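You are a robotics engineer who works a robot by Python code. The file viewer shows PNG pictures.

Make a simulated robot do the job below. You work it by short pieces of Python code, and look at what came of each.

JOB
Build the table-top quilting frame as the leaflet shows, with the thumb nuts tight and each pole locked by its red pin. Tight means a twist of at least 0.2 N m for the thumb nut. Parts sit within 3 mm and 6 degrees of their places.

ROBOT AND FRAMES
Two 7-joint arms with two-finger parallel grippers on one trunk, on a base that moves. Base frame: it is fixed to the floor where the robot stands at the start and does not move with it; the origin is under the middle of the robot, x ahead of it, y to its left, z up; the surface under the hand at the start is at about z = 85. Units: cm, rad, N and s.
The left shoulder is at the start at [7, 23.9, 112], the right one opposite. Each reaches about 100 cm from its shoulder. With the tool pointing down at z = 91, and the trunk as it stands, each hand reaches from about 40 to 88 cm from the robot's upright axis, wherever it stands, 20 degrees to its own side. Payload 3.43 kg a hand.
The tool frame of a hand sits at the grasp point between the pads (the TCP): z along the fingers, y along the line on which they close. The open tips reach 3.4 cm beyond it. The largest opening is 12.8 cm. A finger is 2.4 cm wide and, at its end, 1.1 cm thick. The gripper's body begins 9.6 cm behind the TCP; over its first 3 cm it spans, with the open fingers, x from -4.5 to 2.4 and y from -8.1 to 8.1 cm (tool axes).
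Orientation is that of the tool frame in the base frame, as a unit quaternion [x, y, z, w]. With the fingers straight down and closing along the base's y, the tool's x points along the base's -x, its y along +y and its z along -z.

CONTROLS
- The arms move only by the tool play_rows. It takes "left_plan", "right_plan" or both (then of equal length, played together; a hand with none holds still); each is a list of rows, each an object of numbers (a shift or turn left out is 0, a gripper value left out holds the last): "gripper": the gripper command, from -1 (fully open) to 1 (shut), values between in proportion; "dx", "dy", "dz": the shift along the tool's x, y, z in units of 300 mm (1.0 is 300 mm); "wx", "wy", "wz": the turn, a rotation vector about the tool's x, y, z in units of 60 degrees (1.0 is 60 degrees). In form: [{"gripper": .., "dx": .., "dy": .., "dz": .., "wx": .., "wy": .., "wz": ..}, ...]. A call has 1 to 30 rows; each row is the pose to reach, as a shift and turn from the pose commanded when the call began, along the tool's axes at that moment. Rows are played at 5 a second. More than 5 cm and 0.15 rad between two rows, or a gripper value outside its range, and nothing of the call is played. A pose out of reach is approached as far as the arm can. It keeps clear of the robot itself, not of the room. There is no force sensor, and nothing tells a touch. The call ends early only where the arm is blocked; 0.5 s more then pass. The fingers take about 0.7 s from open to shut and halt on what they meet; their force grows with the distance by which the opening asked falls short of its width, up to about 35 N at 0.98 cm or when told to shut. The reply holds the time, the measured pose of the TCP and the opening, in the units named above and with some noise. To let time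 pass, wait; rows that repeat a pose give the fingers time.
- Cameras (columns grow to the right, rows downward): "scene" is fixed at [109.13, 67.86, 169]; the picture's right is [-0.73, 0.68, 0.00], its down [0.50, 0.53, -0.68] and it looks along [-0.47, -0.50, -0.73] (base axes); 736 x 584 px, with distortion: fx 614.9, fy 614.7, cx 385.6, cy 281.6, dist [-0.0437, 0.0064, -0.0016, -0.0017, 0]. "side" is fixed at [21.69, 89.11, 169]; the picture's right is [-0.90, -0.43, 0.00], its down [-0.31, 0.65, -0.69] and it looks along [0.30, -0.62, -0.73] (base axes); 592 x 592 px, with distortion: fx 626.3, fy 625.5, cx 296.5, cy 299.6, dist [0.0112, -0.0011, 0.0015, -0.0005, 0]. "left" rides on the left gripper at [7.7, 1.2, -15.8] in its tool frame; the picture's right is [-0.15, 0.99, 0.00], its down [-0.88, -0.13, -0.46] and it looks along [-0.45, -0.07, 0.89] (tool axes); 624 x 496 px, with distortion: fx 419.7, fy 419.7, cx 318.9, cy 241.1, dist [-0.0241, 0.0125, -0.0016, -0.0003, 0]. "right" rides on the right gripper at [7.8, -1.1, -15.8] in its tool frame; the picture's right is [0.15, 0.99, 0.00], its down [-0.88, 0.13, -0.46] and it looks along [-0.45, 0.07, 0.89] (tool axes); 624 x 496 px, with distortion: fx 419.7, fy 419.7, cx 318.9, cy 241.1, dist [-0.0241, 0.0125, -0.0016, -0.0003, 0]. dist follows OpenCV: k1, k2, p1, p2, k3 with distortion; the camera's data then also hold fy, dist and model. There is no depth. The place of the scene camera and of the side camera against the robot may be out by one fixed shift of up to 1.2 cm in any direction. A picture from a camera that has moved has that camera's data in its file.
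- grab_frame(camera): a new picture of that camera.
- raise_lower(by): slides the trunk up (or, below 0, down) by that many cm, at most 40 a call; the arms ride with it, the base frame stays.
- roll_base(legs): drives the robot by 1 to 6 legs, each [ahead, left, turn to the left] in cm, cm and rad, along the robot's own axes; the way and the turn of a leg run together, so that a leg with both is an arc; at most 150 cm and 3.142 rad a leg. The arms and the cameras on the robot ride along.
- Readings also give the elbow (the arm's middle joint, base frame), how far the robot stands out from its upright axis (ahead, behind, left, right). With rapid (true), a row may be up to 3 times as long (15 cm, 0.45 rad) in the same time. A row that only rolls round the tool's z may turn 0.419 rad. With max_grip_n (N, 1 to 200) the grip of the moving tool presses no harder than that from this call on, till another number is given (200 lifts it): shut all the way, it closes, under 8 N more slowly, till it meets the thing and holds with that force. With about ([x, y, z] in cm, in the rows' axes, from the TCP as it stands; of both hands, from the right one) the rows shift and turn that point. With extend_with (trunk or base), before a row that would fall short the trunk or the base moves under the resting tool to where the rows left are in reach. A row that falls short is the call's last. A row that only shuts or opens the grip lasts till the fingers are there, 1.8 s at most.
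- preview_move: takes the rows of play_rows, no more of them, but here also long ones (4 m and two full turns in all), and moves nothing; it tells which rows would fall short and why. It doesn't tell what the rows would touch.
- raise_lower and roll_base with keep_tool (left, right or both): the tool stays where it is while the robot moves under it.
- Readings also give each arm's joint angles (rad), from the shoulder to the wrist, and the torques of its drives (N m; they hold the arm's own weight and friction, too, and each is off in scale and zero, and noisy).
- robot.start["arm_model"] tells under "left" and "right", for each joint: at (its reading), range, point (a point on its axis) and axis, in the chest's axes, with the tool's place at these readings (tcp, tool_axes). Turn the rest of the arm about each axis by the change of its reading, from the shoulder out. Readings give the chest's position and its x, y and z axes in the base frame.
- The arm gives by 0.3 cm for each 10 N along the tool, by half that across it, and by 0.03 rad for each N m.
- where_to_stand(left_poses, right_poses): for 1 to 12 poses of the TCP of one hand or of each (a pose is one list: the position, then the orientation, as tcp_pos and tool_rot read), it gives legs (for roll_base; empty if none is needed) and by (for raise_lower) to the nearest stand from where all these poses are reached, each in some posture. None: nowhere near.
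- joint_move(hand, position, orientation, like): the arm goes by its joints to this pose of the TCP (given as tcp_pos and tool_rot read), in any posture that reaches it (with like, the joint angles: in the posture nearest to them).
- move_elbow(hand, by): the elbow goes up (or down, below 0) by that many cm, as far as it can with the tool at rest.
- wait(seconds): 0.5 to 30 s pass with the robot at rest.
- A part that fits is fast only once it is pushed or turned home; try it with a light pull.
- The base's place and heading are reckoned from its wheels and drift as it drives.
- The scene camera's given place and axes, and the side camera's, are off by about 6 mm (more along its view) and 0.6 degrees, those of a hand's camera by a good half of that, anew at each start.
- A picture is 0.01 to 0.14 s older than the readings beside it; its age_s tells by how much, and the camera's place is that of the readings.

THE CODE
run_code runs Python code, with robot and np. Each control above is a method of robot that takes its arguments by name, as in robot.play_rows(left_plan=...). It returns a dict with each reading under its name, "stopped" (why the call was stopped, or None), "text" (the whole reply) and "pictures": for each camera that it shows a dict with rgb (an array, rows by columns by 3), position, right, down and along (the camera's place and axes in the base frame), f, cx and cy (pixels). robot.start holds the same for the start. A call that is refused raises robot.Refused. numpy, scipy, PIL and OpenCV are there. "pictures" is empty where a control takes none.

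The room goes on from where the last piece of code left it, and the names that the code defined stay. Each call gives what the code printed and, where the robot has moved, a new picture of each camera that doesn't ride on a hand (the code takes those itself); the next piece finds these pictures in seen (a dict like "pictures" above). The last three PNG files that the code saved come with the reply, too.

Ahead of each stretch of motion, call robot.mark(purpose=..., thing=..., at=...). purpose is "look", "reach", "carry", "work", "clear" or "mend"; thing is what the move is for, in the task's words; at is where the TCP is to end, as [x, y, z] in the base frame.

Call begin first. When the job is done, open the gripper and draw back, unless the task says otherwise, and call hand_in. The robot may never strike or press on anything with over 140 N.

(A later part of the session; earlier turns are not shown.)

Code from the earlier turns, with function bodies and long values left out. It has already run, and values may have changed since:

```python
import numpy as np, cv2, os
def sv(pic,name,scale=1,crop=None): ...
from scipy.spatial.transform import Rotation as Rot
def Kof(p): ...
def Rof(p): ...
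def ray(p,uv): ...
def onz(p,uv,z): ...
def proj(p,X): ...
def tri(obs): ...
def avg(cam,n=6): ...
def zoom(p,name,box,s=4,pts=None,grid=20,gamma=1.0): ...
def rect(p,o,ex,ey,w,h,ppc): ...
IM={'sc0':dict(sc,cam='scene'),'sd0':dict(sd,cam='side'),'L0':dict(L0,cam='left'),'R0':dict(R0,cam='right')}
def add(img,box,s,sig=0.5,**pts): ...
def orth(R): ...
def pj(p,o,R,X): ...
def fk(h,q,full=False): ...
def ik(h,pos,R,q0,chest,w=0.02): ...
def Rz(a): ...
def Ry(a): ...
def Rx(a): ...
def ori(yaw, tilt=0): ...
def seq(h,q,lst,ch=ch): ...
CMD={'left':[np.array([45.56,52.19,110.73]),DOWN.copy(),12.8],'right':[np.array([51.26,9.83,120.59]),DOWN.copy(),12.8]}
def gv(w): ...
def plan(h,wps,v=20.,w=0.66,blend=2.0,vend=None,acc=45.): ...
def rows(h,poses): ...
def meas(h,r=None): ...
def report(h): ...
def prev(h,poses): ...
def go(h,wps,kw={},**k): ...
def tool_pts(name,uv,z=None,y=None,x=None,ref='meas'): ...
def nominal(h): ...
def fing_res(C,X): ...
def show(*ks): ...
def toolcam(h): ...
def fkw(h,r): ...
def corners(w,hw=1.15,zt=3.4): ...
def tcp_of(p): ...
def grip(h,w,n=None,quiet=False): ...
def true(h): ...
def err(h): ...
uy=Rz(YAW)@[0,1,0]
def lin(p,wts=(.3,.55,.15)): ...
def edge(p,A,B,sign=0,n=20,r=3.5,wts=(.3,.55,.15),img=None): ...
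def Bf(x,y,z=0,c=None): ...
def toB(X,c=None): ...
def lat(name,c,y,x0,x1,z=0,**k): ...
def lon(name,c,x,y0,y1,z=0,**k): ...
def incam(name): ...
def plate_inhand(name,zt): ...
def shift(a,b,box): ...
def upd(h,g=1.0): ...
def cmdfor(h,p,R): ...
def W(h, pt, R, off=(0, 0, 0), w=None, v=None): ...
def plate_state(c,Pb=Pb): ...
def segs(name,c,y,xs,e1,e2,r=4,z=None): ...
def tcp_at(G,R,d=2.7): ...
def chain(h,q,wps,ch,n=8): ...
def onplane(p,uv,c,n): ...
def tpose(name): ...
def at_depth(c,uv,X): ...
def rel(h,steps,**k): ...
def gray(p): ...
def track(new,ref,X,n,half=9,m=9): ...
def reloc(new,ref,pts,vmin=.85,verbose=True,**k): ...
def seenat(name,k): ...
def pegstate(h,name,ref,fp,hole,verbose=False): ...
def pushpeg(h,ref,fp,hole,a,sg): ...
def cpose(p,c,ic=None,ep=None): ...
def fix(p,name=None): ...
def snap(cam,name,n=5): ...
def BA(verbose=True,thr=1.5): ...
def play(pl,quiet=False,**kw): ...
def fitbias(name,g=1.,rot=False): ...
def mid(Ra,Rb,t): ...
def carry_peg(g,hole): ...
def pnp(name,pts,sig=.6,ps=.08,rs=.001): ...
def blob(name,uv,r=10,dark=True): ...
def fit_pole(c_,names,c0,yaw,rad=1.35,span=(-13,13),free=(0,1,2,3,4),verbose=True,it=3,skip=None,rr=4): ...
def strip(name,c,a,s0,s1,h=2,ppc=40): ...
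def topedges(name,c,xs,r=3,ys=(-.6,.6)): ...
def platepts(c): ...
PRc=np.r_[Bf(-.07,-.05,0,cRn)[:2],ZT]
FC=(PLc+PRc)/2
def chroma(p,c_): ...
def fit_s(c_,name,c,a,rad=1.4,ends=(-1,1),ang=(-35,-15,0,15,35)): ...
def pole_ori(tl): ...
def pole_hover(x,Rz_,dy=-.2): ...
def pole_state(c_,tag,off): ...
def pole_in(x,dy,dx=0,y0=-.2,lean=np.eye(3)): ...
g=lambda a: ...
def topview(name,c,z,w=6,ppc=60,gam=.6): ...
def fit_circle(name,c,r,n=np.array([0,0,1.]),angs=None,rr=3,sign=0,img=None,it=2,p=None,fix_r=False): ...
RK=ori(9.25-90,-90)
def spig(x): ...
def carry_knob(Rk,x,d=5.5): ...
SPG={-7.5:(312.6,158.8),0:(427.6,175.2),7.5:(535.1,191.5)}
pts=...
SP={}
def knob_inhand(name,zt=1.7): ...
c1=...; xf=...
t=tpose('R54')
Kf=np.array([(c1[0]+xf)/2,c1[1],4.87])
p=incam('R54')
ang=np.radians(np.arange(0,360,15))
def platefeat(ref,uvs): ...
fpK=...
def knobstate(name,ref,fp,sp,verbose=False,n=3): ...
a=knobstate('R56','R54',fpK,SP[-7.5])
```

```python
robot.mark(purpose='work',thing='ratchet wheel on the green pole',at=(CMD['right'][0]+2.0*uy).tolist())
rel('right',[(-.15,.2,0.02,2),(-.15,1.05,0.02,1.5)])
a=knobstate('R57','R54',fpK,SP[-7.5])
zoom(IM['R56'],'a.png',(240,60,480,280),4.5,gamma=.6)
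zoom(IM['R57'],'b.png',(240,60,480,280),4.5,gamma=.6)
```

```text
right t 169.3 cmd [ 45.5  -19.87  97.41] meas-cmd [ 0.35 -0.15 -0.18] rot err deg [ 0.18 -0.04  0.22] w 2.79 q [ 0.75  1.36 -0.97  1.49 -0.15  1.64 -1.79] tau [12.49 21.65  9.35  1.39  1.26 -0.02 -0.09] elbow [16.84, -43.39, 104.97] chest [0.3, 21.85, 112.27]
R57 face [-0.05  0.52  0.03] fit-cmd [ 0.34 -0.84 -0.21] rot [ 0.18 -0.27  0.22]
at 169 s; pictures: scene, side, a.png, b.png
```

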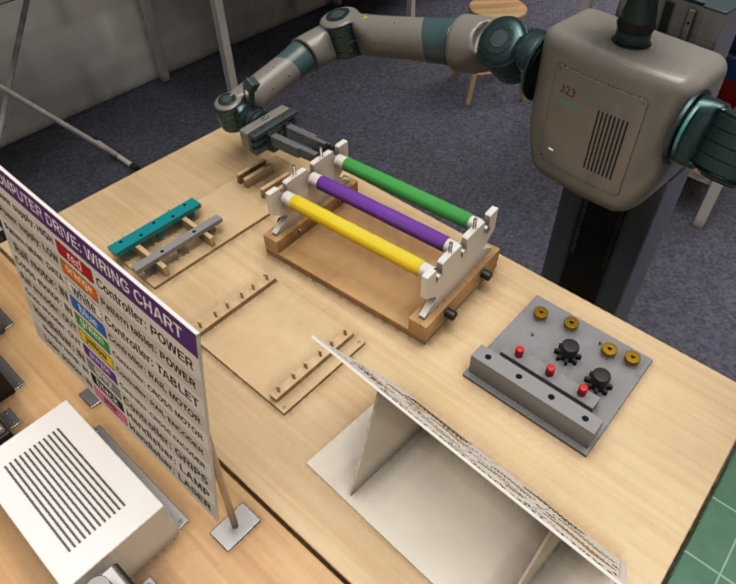

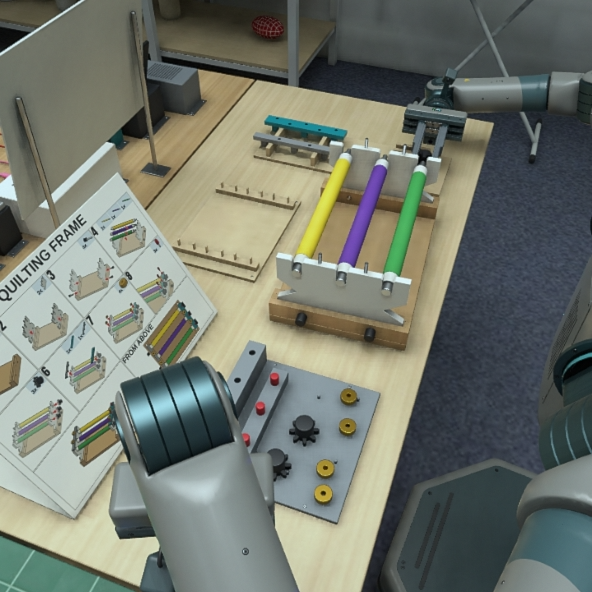

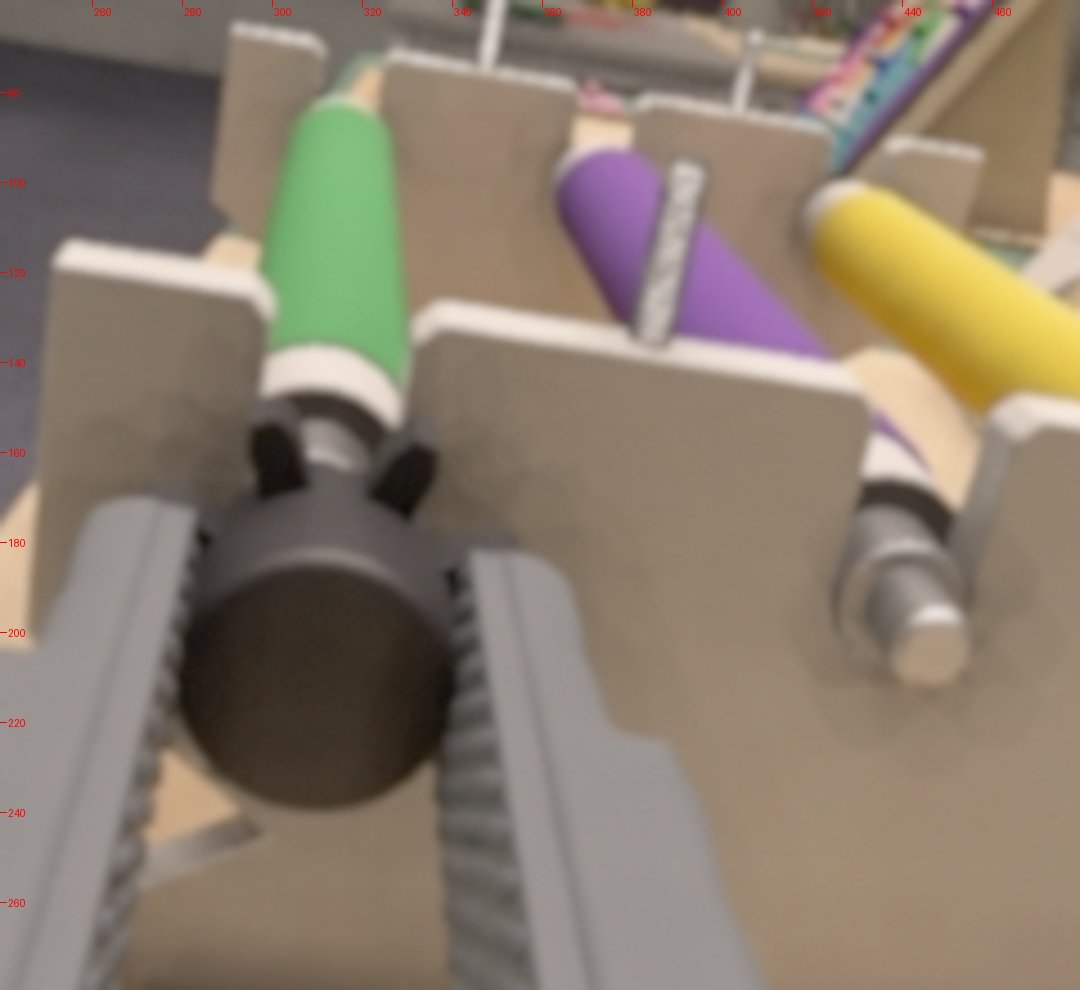

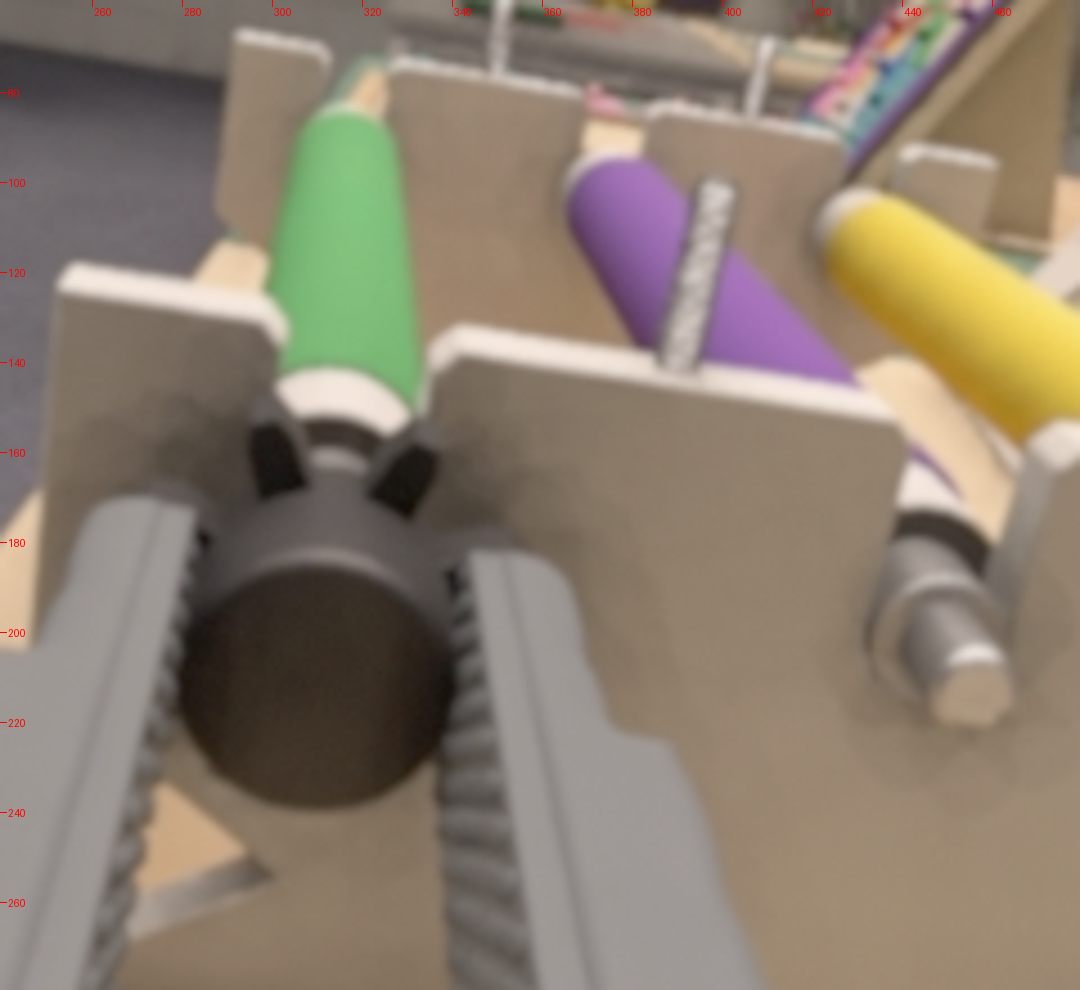

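```python
rel('right',[(0.0,1.0,0,1.5)])
a=knobstate('R58','R54',fpK,SP[-7.5])
snap('scene','S61',3);snap('side','D61',3)
zoom(IM['R58'],'b.png',(240,60,480,280),4.5,gamma=.6)
for nm,(p,q),bx in [('base',('S60','S61'),(400,300,450,345)),('Lplate',('S60','S61'),(415,205,505,300)),('Lplate side',('D60','D61'),(270,250,415,300)),('green end',('D60','D61'),(378,268,398,298))]:
    print(nm,shift(IM[p],IM[q],bx))
```

```text
right t 170.5 cmd [ 45.34 -18.88  97.41] meas-cmd [ 0.27 -0.14 -0.13] rot err deg [ 0.19 -0.16  0.33] w 2.79 q [ 0.75  1.37 -0.97  1.52 -0.15  1.61 -1.79] tau [13.35 20.73  9.5   0.7   1.27  0.08  0.05] elbow [16.54, -43.37, 105.2] chest [0.3, 21.85, 112.26]
R58 face [-0.07  1.54  0.05] fit-cmd [ 0.32 -0.82 -0.18] rot [ 0.13 -0.21  0.21]
Traceback (most recent call last):
  File "code85", line 6, in <module>
    print(nm,shift(IM[p],IM[q],bx))
             ~~~~~^^^^^^^^^^^^^^^^
  File "code19", line 14, in shift
    A=f(a)[box[1]:box[3],box[0]:box[2]];m=14;B=f(b)[box[1]-m:box[3]+m,box[0]-m:box[2]+m]
      ~^^^
  File "code19", line 13, in <lambda>
    f=lambda n:cv2.cvtColor(IM[n]['rgb'],cv2.COLOR_RGB2GRAY).astype(np.float32)
                            ~~^^^
TypeError: unhashable type: 'dict'
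at 171 s; pictures: scene, side, b.png
```

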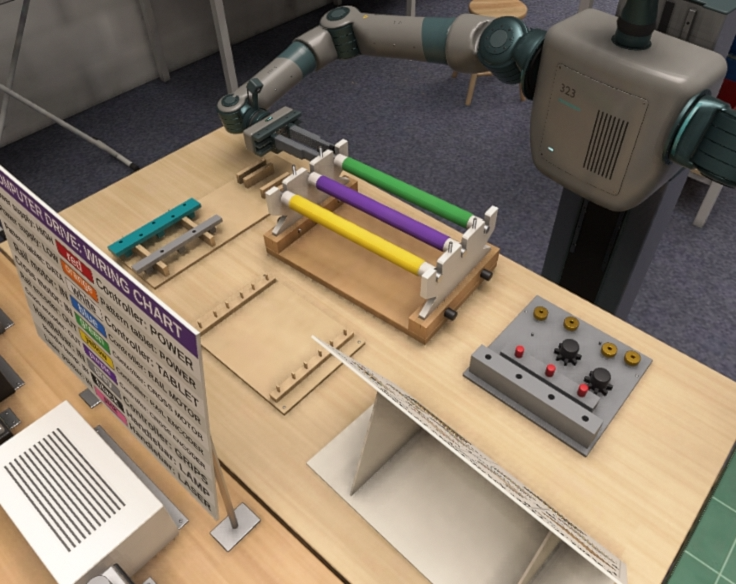

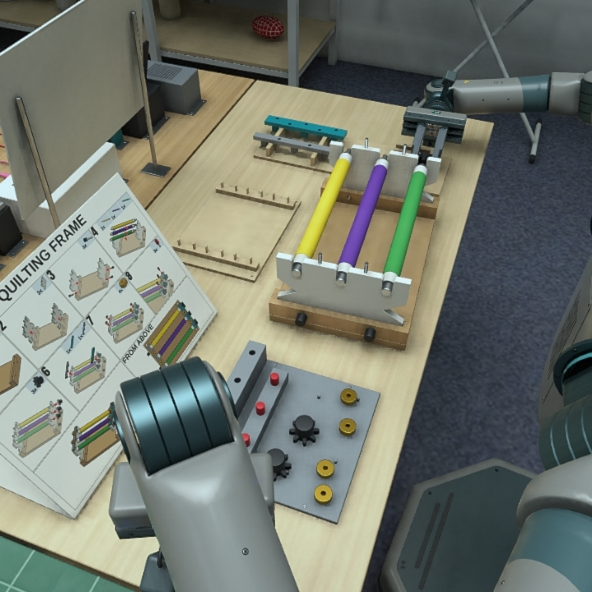

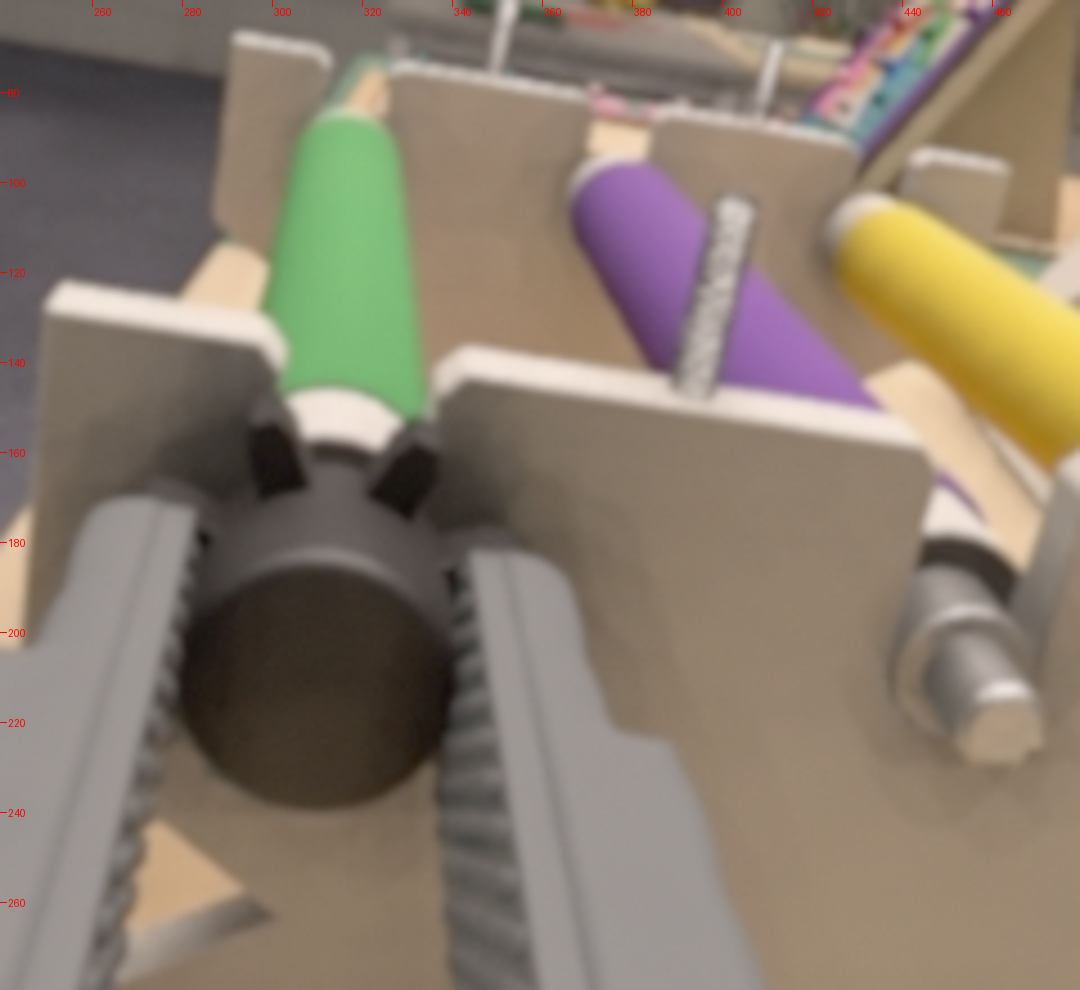

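```python
def moved(s0,s1,d0,d1):
    for nm,(p,q),bx in [('base',(s0,s1),(400,300,450,345)),('Lplate',(s0,s1),(415,205,505,300)),('Rplate',(s0,s1),(262,170,312,225)),('Lplate side',(d0,d1),(270,250,415,300)),('green end',(d0,d1),(378,268,398,298)),('purple end',(d0,d1),(333,257,353,288)),('yellow end',(d0,d1),(288,248,308,280)),('base side',(d0,d1),(270,305,410,350))]:
        print(' ',nm,np.round(shift(p,q,bx),2),end=';')
    print()
moved('S60','S61','D60','D61')
snap('right','R58',8);reloc('R58','R54',fpK,verbose=False)
pts=[Bf(0,y,0,SP[0]) for y in (0,1.5,1.9)]
zoom(IM['R58'],'a.png',(420,160,500,245),12,gamma=.7,pts=proj(fix('R58'),np.array(pts+[Bf(0,y,.75,SP[0]) for y in (1.5,1.9)])))
zoom(IM['R58'],'b.png',(540,170,624,265),11,gamma=.7)
```

```text
Traceback (most recent call last):
  File "code86", line 5, in <module>
    moved('S60','S61','D60','D61')
    ~~~~~^^^^^^^^^^^^^^^^^^^^^^^^^
  File "code86", line 3, in moved
    print(' ',nm,np.round(shift(p,q,bx),2),end=';')
                 ~~~~~~~~^^^^^^^^^^^^^^^^^
ValueError: setting an array element with a sequence. The requested array has an inhomogeneous shape after 1 dimensions. The detected shape was (2,) + inhomogeneous part.
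at 171 s; pictures: none, as the robot has not moved
```

```python
def moved(s0,s1,d0,d1):
    for nm,(p,q),bx in [('base',(s0,s1),(400,300,450,345)),('Lplate',(s0,s1),(415,205,505,300)),('Rplate',(s0,s1),(262,170,312,225)),('Lplate side',(d0,d1),(270,250,415,300)),('green end',(d0,d1),(378,268,398,298)),('purple end',(d0,d1),(333,257,353,288)),('yellow end',(d0,d1),(288,248,308,280)),('base side',(d0,d1),(270,305,410,350))]:
        print(' ',nm,shift(p,q,bx)[0],end=';')
    print()
moved('S60','S61','D60','D61')
snap('right','R58',8);reloc('R58','R54',fpK,verbose=False)
pts=[Bf(0,y,0,SP[0]) for y in (0,1.5,1.9)]
zoom(IM['R58'],'a.png',(420,160,500,245),12,gamma=.7,pts=proj(fix('R58'),np.array(pts+[Bf(0,y,.75,SP[0]) for y in (1.5,1.9)])))
zoom(IM['R58'],'b.png',(540,170,624,265),11,gamma=.7)
```

```text
base [0. 0.];  Lplate [0.25 0.12];  Rplate [0.12 0.12];  Lplate side [-0.12  0.12];  green end [-0.12  0.25];  purple end [0.   0.12];  yellow end [0.   0.12];  base side [0. 0.];
at 171 s; pictures: a.png, b.png
```

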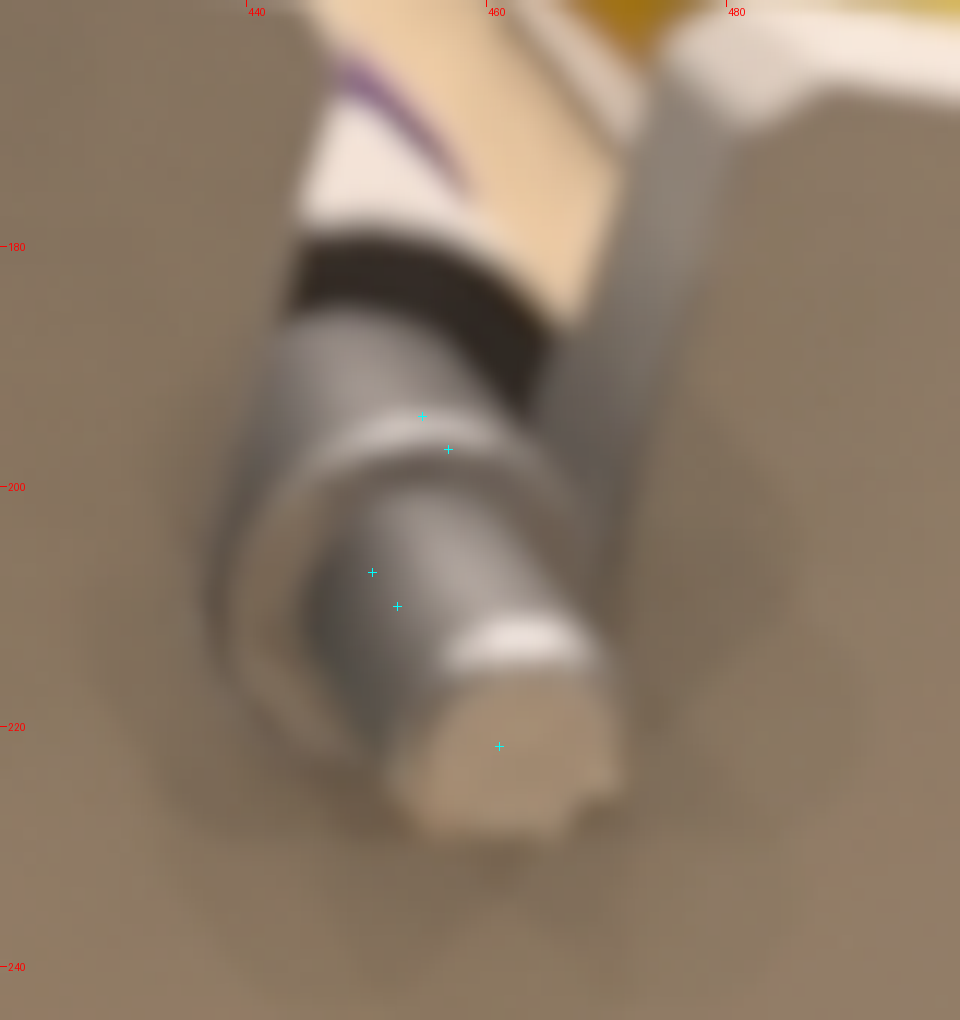

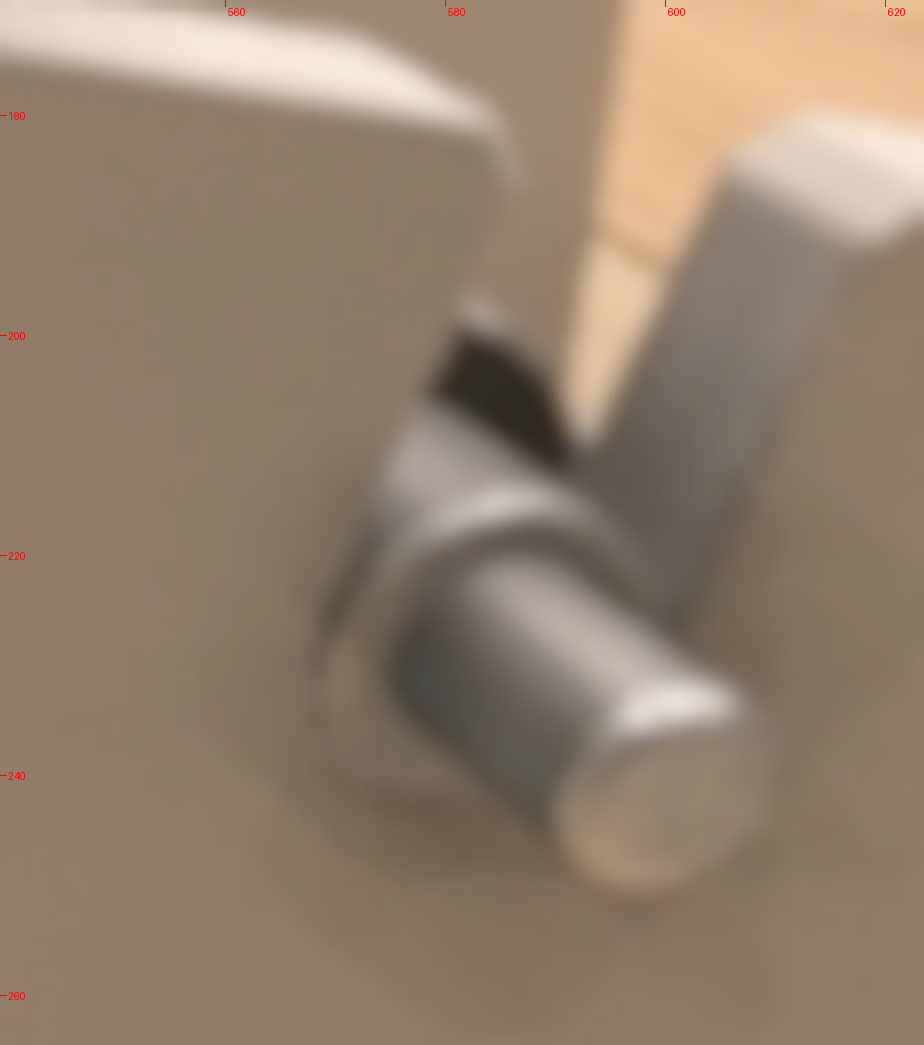

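```python
rel('right',[(0.0,.38,0,1.2)])
a=knobstate('R59','R54',fpK,SP[-7.5])
snap('scene','S62',3);snap('side','D62',3)
moved('S60','S62','D60','D62')
zoom(IM['R59'],'b.png',(240,60,480,280),4.5,gamma=.6)
print(shift('R58','R59',(285,175,335,238)))
```

```text
right t 171.3 cmd [ 45.28 -18.51  97.41] meas-cmd [ 0.44 -0.28 -0.09] rot err deg [ 0.18 -0.04  0.22] w 2.79 q [ 0.74  1.37 -0.97  1.53 -0.15  1.6  -1.79] tau [13.38 20.45  9.71  1.72  1.26 -0.03  0.  ] elbow [16.54, -43.37, 105.2] chest [0.3, 21.85, 112.26]
R59 face [-0.01  1.8   0.06] fit-cmd [ 0.38 -0.94 -0.18] rot [ 0.2  -0.23  0.25]
  base [0. 0.];  Lplate [0.25 0.12];  Rplate [0.12 0.12];  Lplate side [-0.12  0.25];  green end [-0.12  0.38];  purple end [-0.12  0.25];  yellow end [-0.12  0.12];  base side [0. 0.];
(array([0.12, 0.  ]), 0.998)
at 171 s; pictures: scene, side, b.png
```

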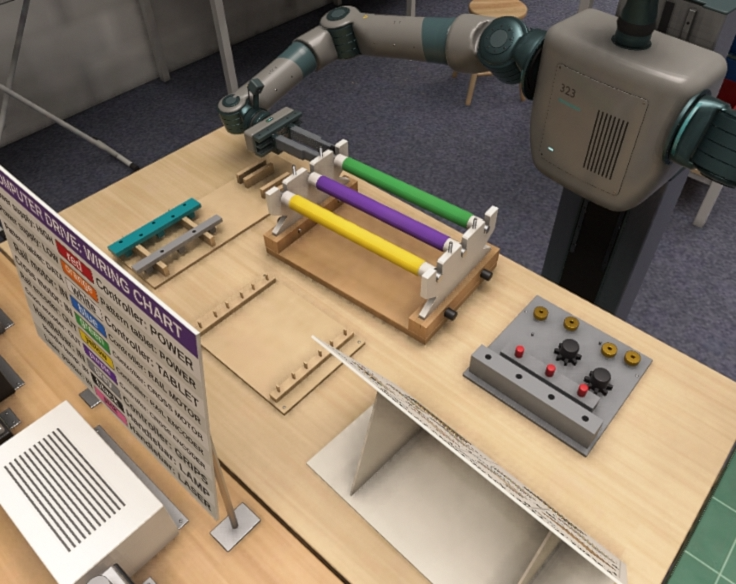

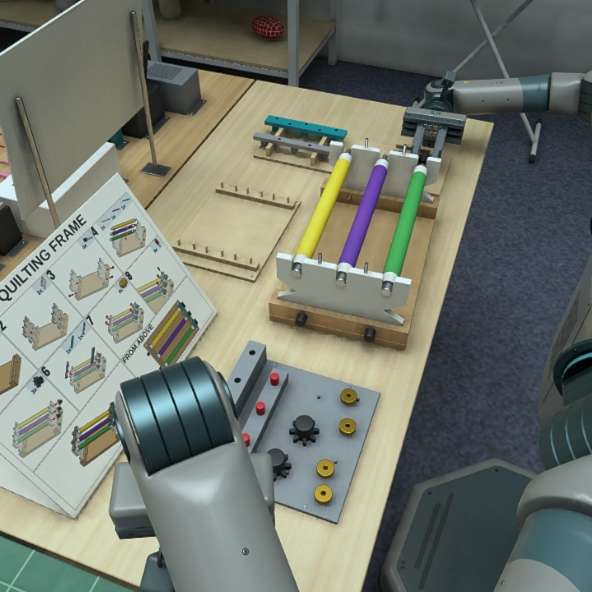

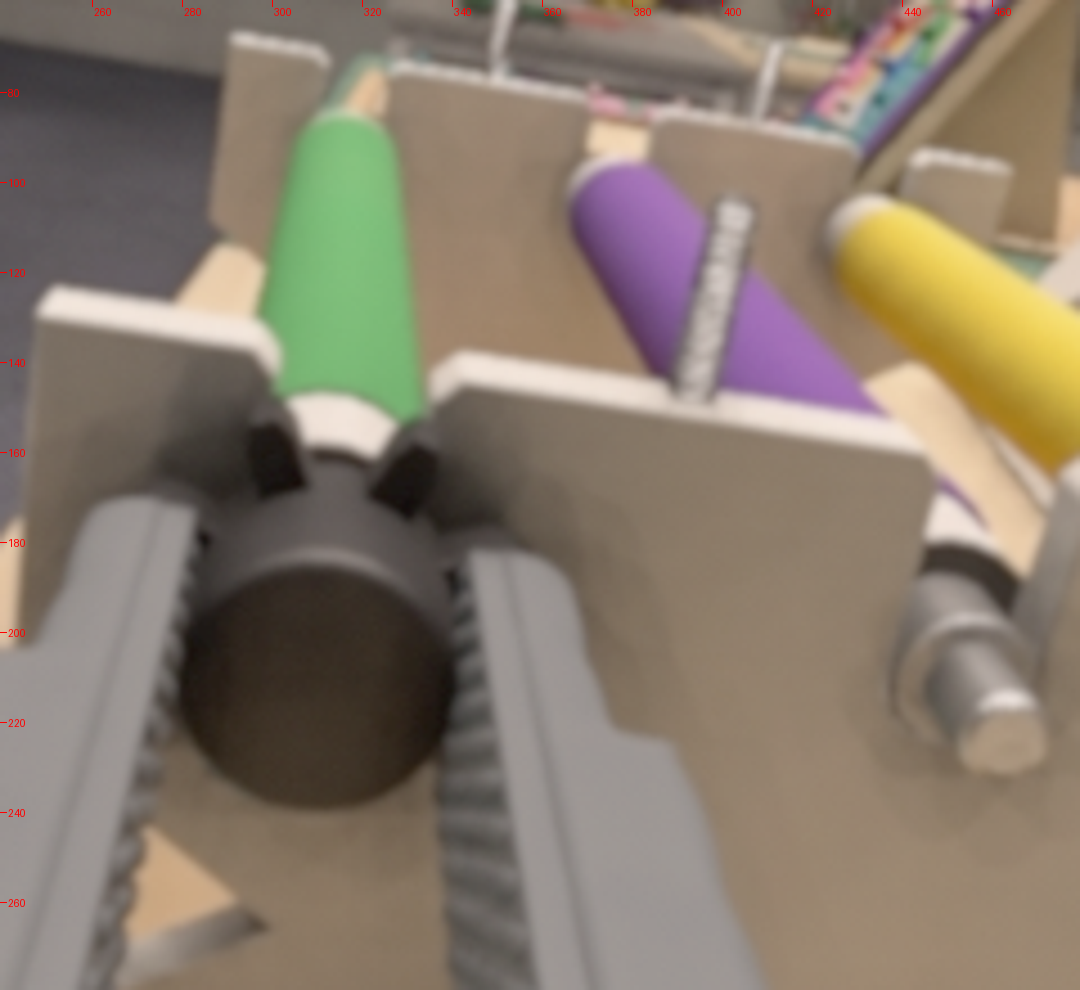

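```python
rel('right',[(0.0,.25,0,1.2)])
a=knobstate('R60','R54',fpK,SP[-7.5])
snap('scene','S63',3);snap('side','D63',3)
moved('S60','S63','D60','D63')
zoom(IM['R60'],'b.png',(240,60,480,280),4.5,gamma=.6)
print(shift('R58','R60',(285,175,335,238)), shift('R59','R60',(435,190,475,235)), shift('R58','R59',(435,190,475,235)), shift('R57','R58',(430,185,470,230)))
```

```text
right t 171.9 cmd [ 45.23 -18.26  97.41] meas-cmd [ 0.34 -0.44 -0.2 ] rot err deg [ 0.12 -0.1   0.04] w 2.79 q [ 0.74  1.37 -0.97  1.54 -0.15  1.59 -1.79] tau [12.46 20.8   9.26  2.71  1.2   0.15 -0.04] elbow [16.46, -43.39, 105.34] chest [0.32, 21.83, 112.26]
R60 face [-0.02  1.85  0.04] fit-cmd [ 0.35 -1.13 -0.2 ] rot [ 0.17 -0.24  0.11]
  base [0.25 0.12];  Lplate [1.12 0.5 ];  Rplate [0.62 0.25];  Lplate side [-0.38  1.  ];  green end [-0.25  1.  ];  purple end [-0.25  0.88];  yellow end [-0.5   0.75];  base side [0. 0.];
(array([0.  , 0.12]), 0.995) (array([ 0.38, -0.12]), 0.992) (array([0.5, 2. ]), 0.992) (array([6.  , 7.62]), 0.969)
at 172 s; pictures: scene, side, b.png
```

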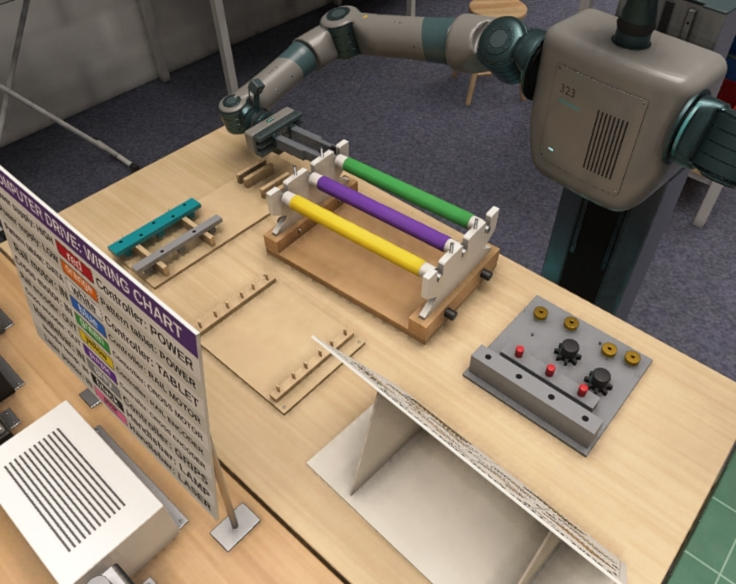

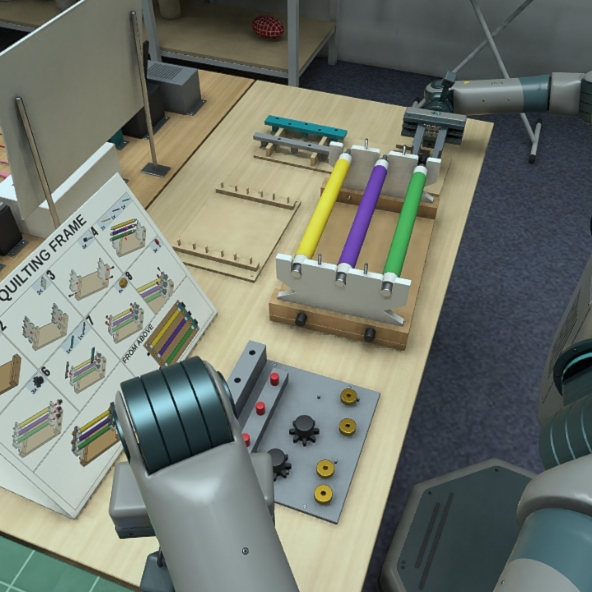

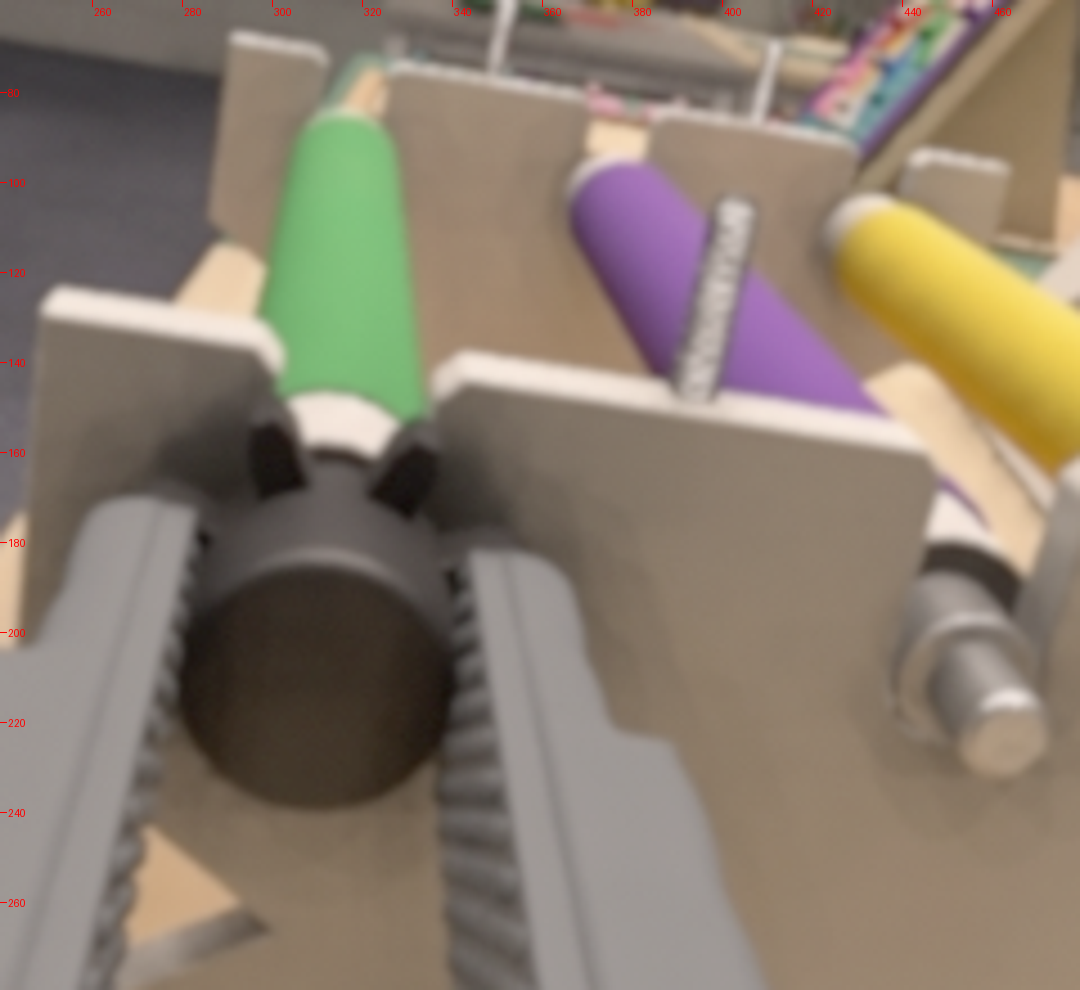

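```python
rel('right',[(0.0,-.9,0,1.5)])
a=knobstate('R61','R54',fpK,SP[-7.5])
snap('scene','S64',3);snap('side','D64',3)
moved('S60','S64','D60','D64')
zoom(IM['R61'],'b.png',(240,60,480,280),4.5,gamma=.6)
print(shift('R58','R61',(285,175,335,238)), shift('R60','R61',(303,144,325,160)), shift('R60','R61',(435,190,475,235)))
```

```text
right t 173.0 cmd [ 45.38 -19.15  97.41] meas-cmd [ 0.35 -0.19 -0.05] rot err deg [ 0.12 -0.1   0.04] w 2.79 q [ 0.74  1.37 -0.97  1.51 -0.15  1.62 -1.79] tau [13.83 20.77  9.83  0.96  1.25  0.13  0.03] elbow [16.51, -43.01, 105.03] chest [0.3, 21.85, 112.26]
R61 face [-0.07  1.31  0.05] fit-cmd [ 0.31 -0.78 -0.19] rot [ 0.24 -0.24  0.13]
  base [0. 0.];  Lplate [0. 0.];  Rplate [0. 0.];  Lplate side [0. 0.];  green end [0.   0.25];  purple end [0. 0.];  yellow end [0. 0.];  base side [0. 0.];
(array([-0.12,  0.  ]), 0.998) (array([-0.75, -2.25]), 0.982) (array([-2.38, -3.62]), 0.981)
at 173 s; pictures: scene, side, b.png
```

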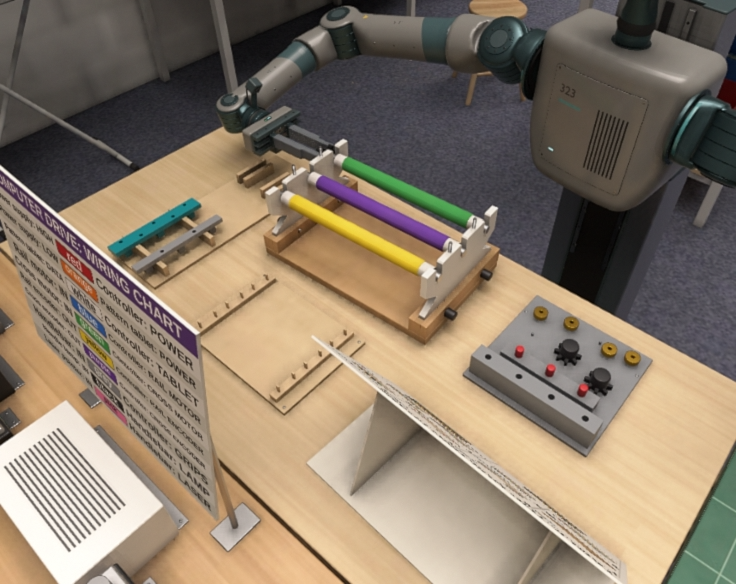

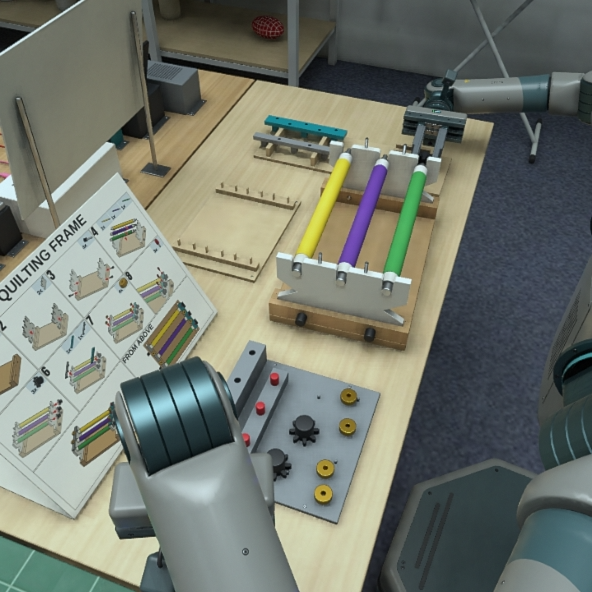

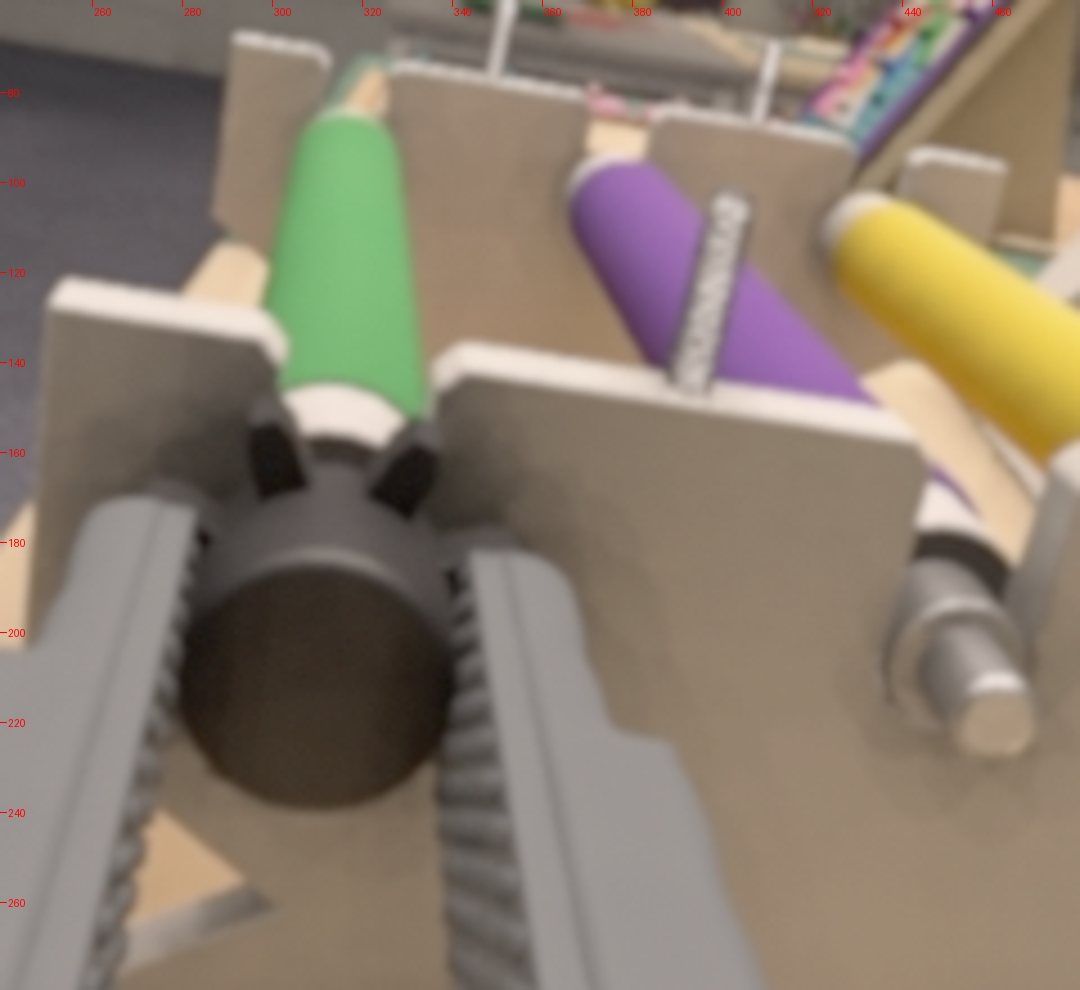

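```python
rel('right',[(0.0,.6,0,2.5),(0.0,1.22,0,1.2)])
a=knobstate('R62','R54',fpK,SP[-7.5])
snap('scene','S65',3);snap('side','D65',3)
moved('S60','S65','D60','D65')
zoom(IM['R62'],'b.png',(240,60,480,280),4.5,gamma=.6)
print('knob',shift('R60','R62',(285,175,335,238)),'collar',shift('R60','R62',(303,144,325,160)),'purple',shift('R60','R62',(435,190,475,235)))
```

```text
right t 174.0 cmd [ 45.18 -17.94  97.41] meas-cmd [ 0.49 -0.69 -0.14] rot err deg [0.   0.   0.04] w 2.79 q [ 0.74  1.37 -0.96  1.54 -0.15  1.59 -1.79] tau [12.36 18.52  9.23  5.07  1.32  0.12 -0.03] elbow [16.36, -43.02, 105.15] chest [0.29, 21.73, 112.05]
R62 face [0.04 1.83 0.06] fit-cmd [ 0.42 -1.48 -0.18] rot [ 0.16 -0.26  0.08]
  base [0.25 0.12];  Lplate [1.75 0.75];  Rplate [1.   0.38];  Lplate side [-0.5   1.38];  green end [-0.38  1.38];  purple end [-0.5   1.12];  yellow end [-0.62  1.12];  base side [0.   0.12];
knob (array([0., 0.]), 0.999) collar (array([0.  , 0.38]), 0.997) purple (array([-1.5 ,  0.12]), 0.994)
at 174 s; pictures: scene, side, b.png
```

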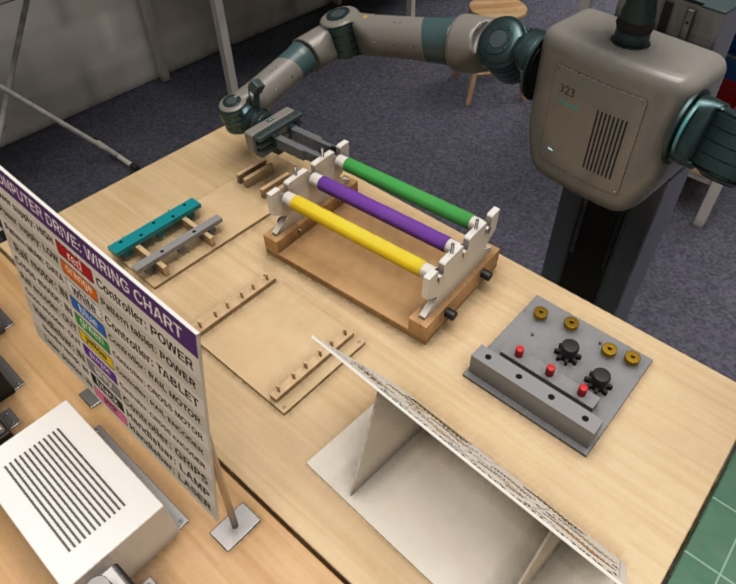

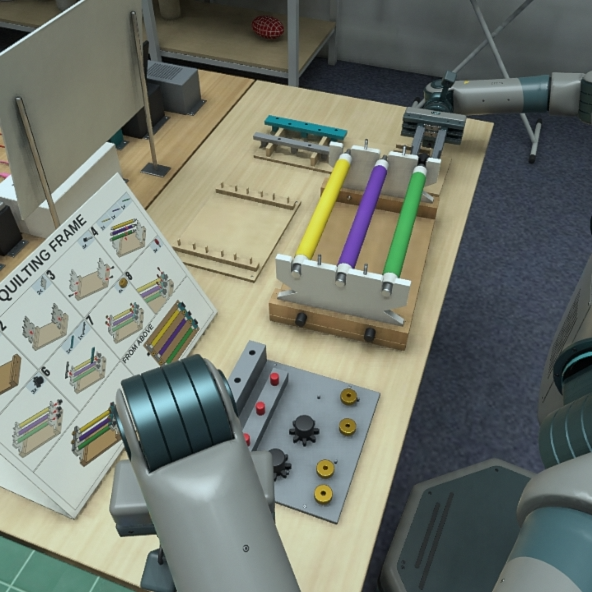

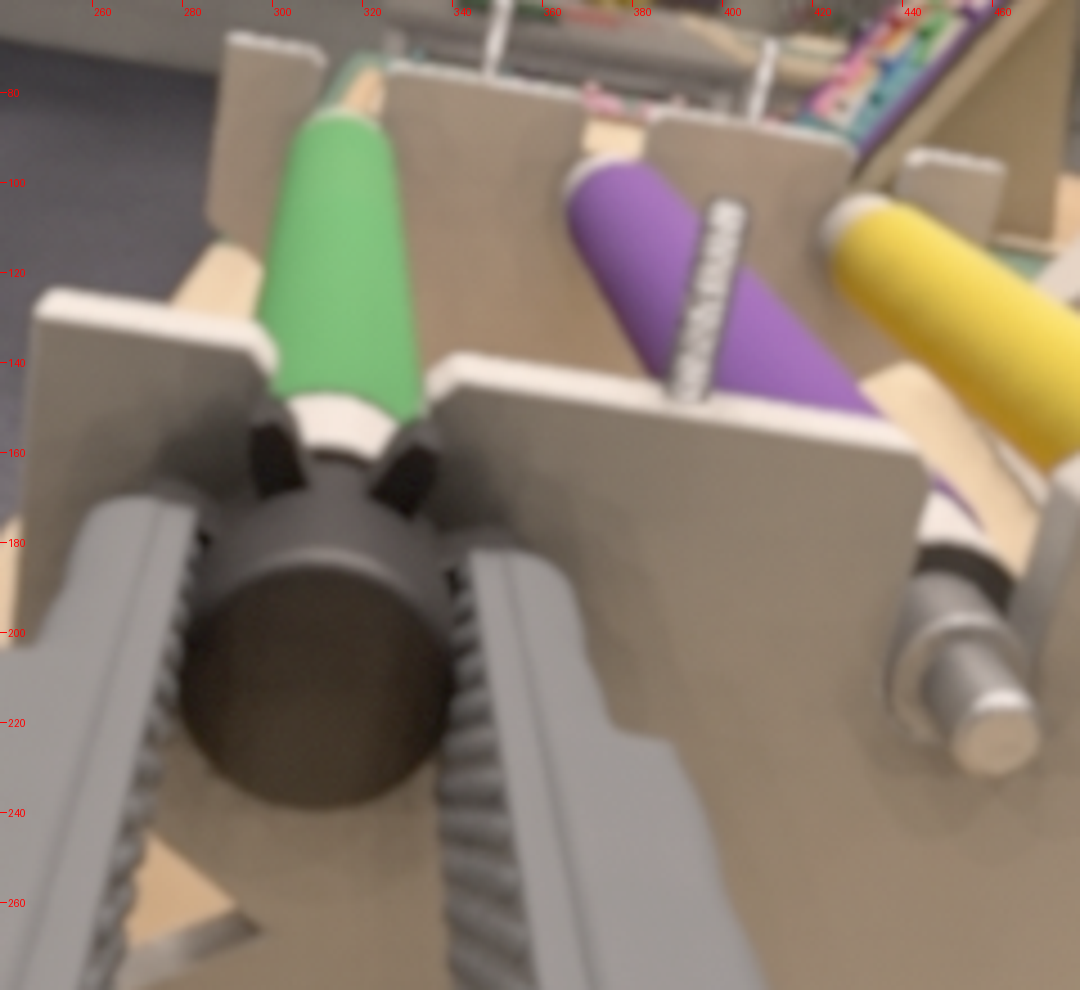

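```python
rel('right',[(0.0,.2,0,1.2)])
a=knobstate('R63','R54',fpK,SP[-7.5])
snap('scene','S66',3);snap('side','D66',3)
moved('S60','S66','D60','D66')
zoom(IM['R63'],'b.png',(240,60,480,280),4.5,gamma=.6)
print('knob',shift('R60','R63',(285,175,335,238)),'collar',shift('R60','R63',(303,144,325,160)),'purple',shift('R60','R63',(435,190,475,235)))
```

```text
right t 174.5 cmd [ 45.15 -17.75  97.41] meas-cmd [ 0.48 -0.87 -0.14] rot err deg [ 0.19 -0.16  0.1 ] w 2.79 q [ 0.74  1.37 -0.96  1.55 -0.15  1.58 -1.79] tau [12.64 15.65  9.    6.34  0.93  0.12  0.04] elbow [16.02, -43.53, 105.44] chest [0.29, 21.7, 112.05]
R63 face [0.03 1.95 0.03] fit-cmd [ 0.4  -1.56 -0.2 ] rot [ 0.18 -0.23  0.04]
  base [0.25 0.12];  Lplate [1.88 0.75];  Rplate [1.   0.38];  Lplate side [-0.62  1.5 ];  green end [-0.38  1.5 ];  purple end [-0.5   1.25];  yellow end [-0.62  1.12];  base side [0.   0.12];
knob (array([0., 0.]), 0.997) collar (array([0.  , 0.38]), 0.997) purple (array([-0.88,  0.25]), 0.992)
at 174 s; pictures: scene, side, b.png
```

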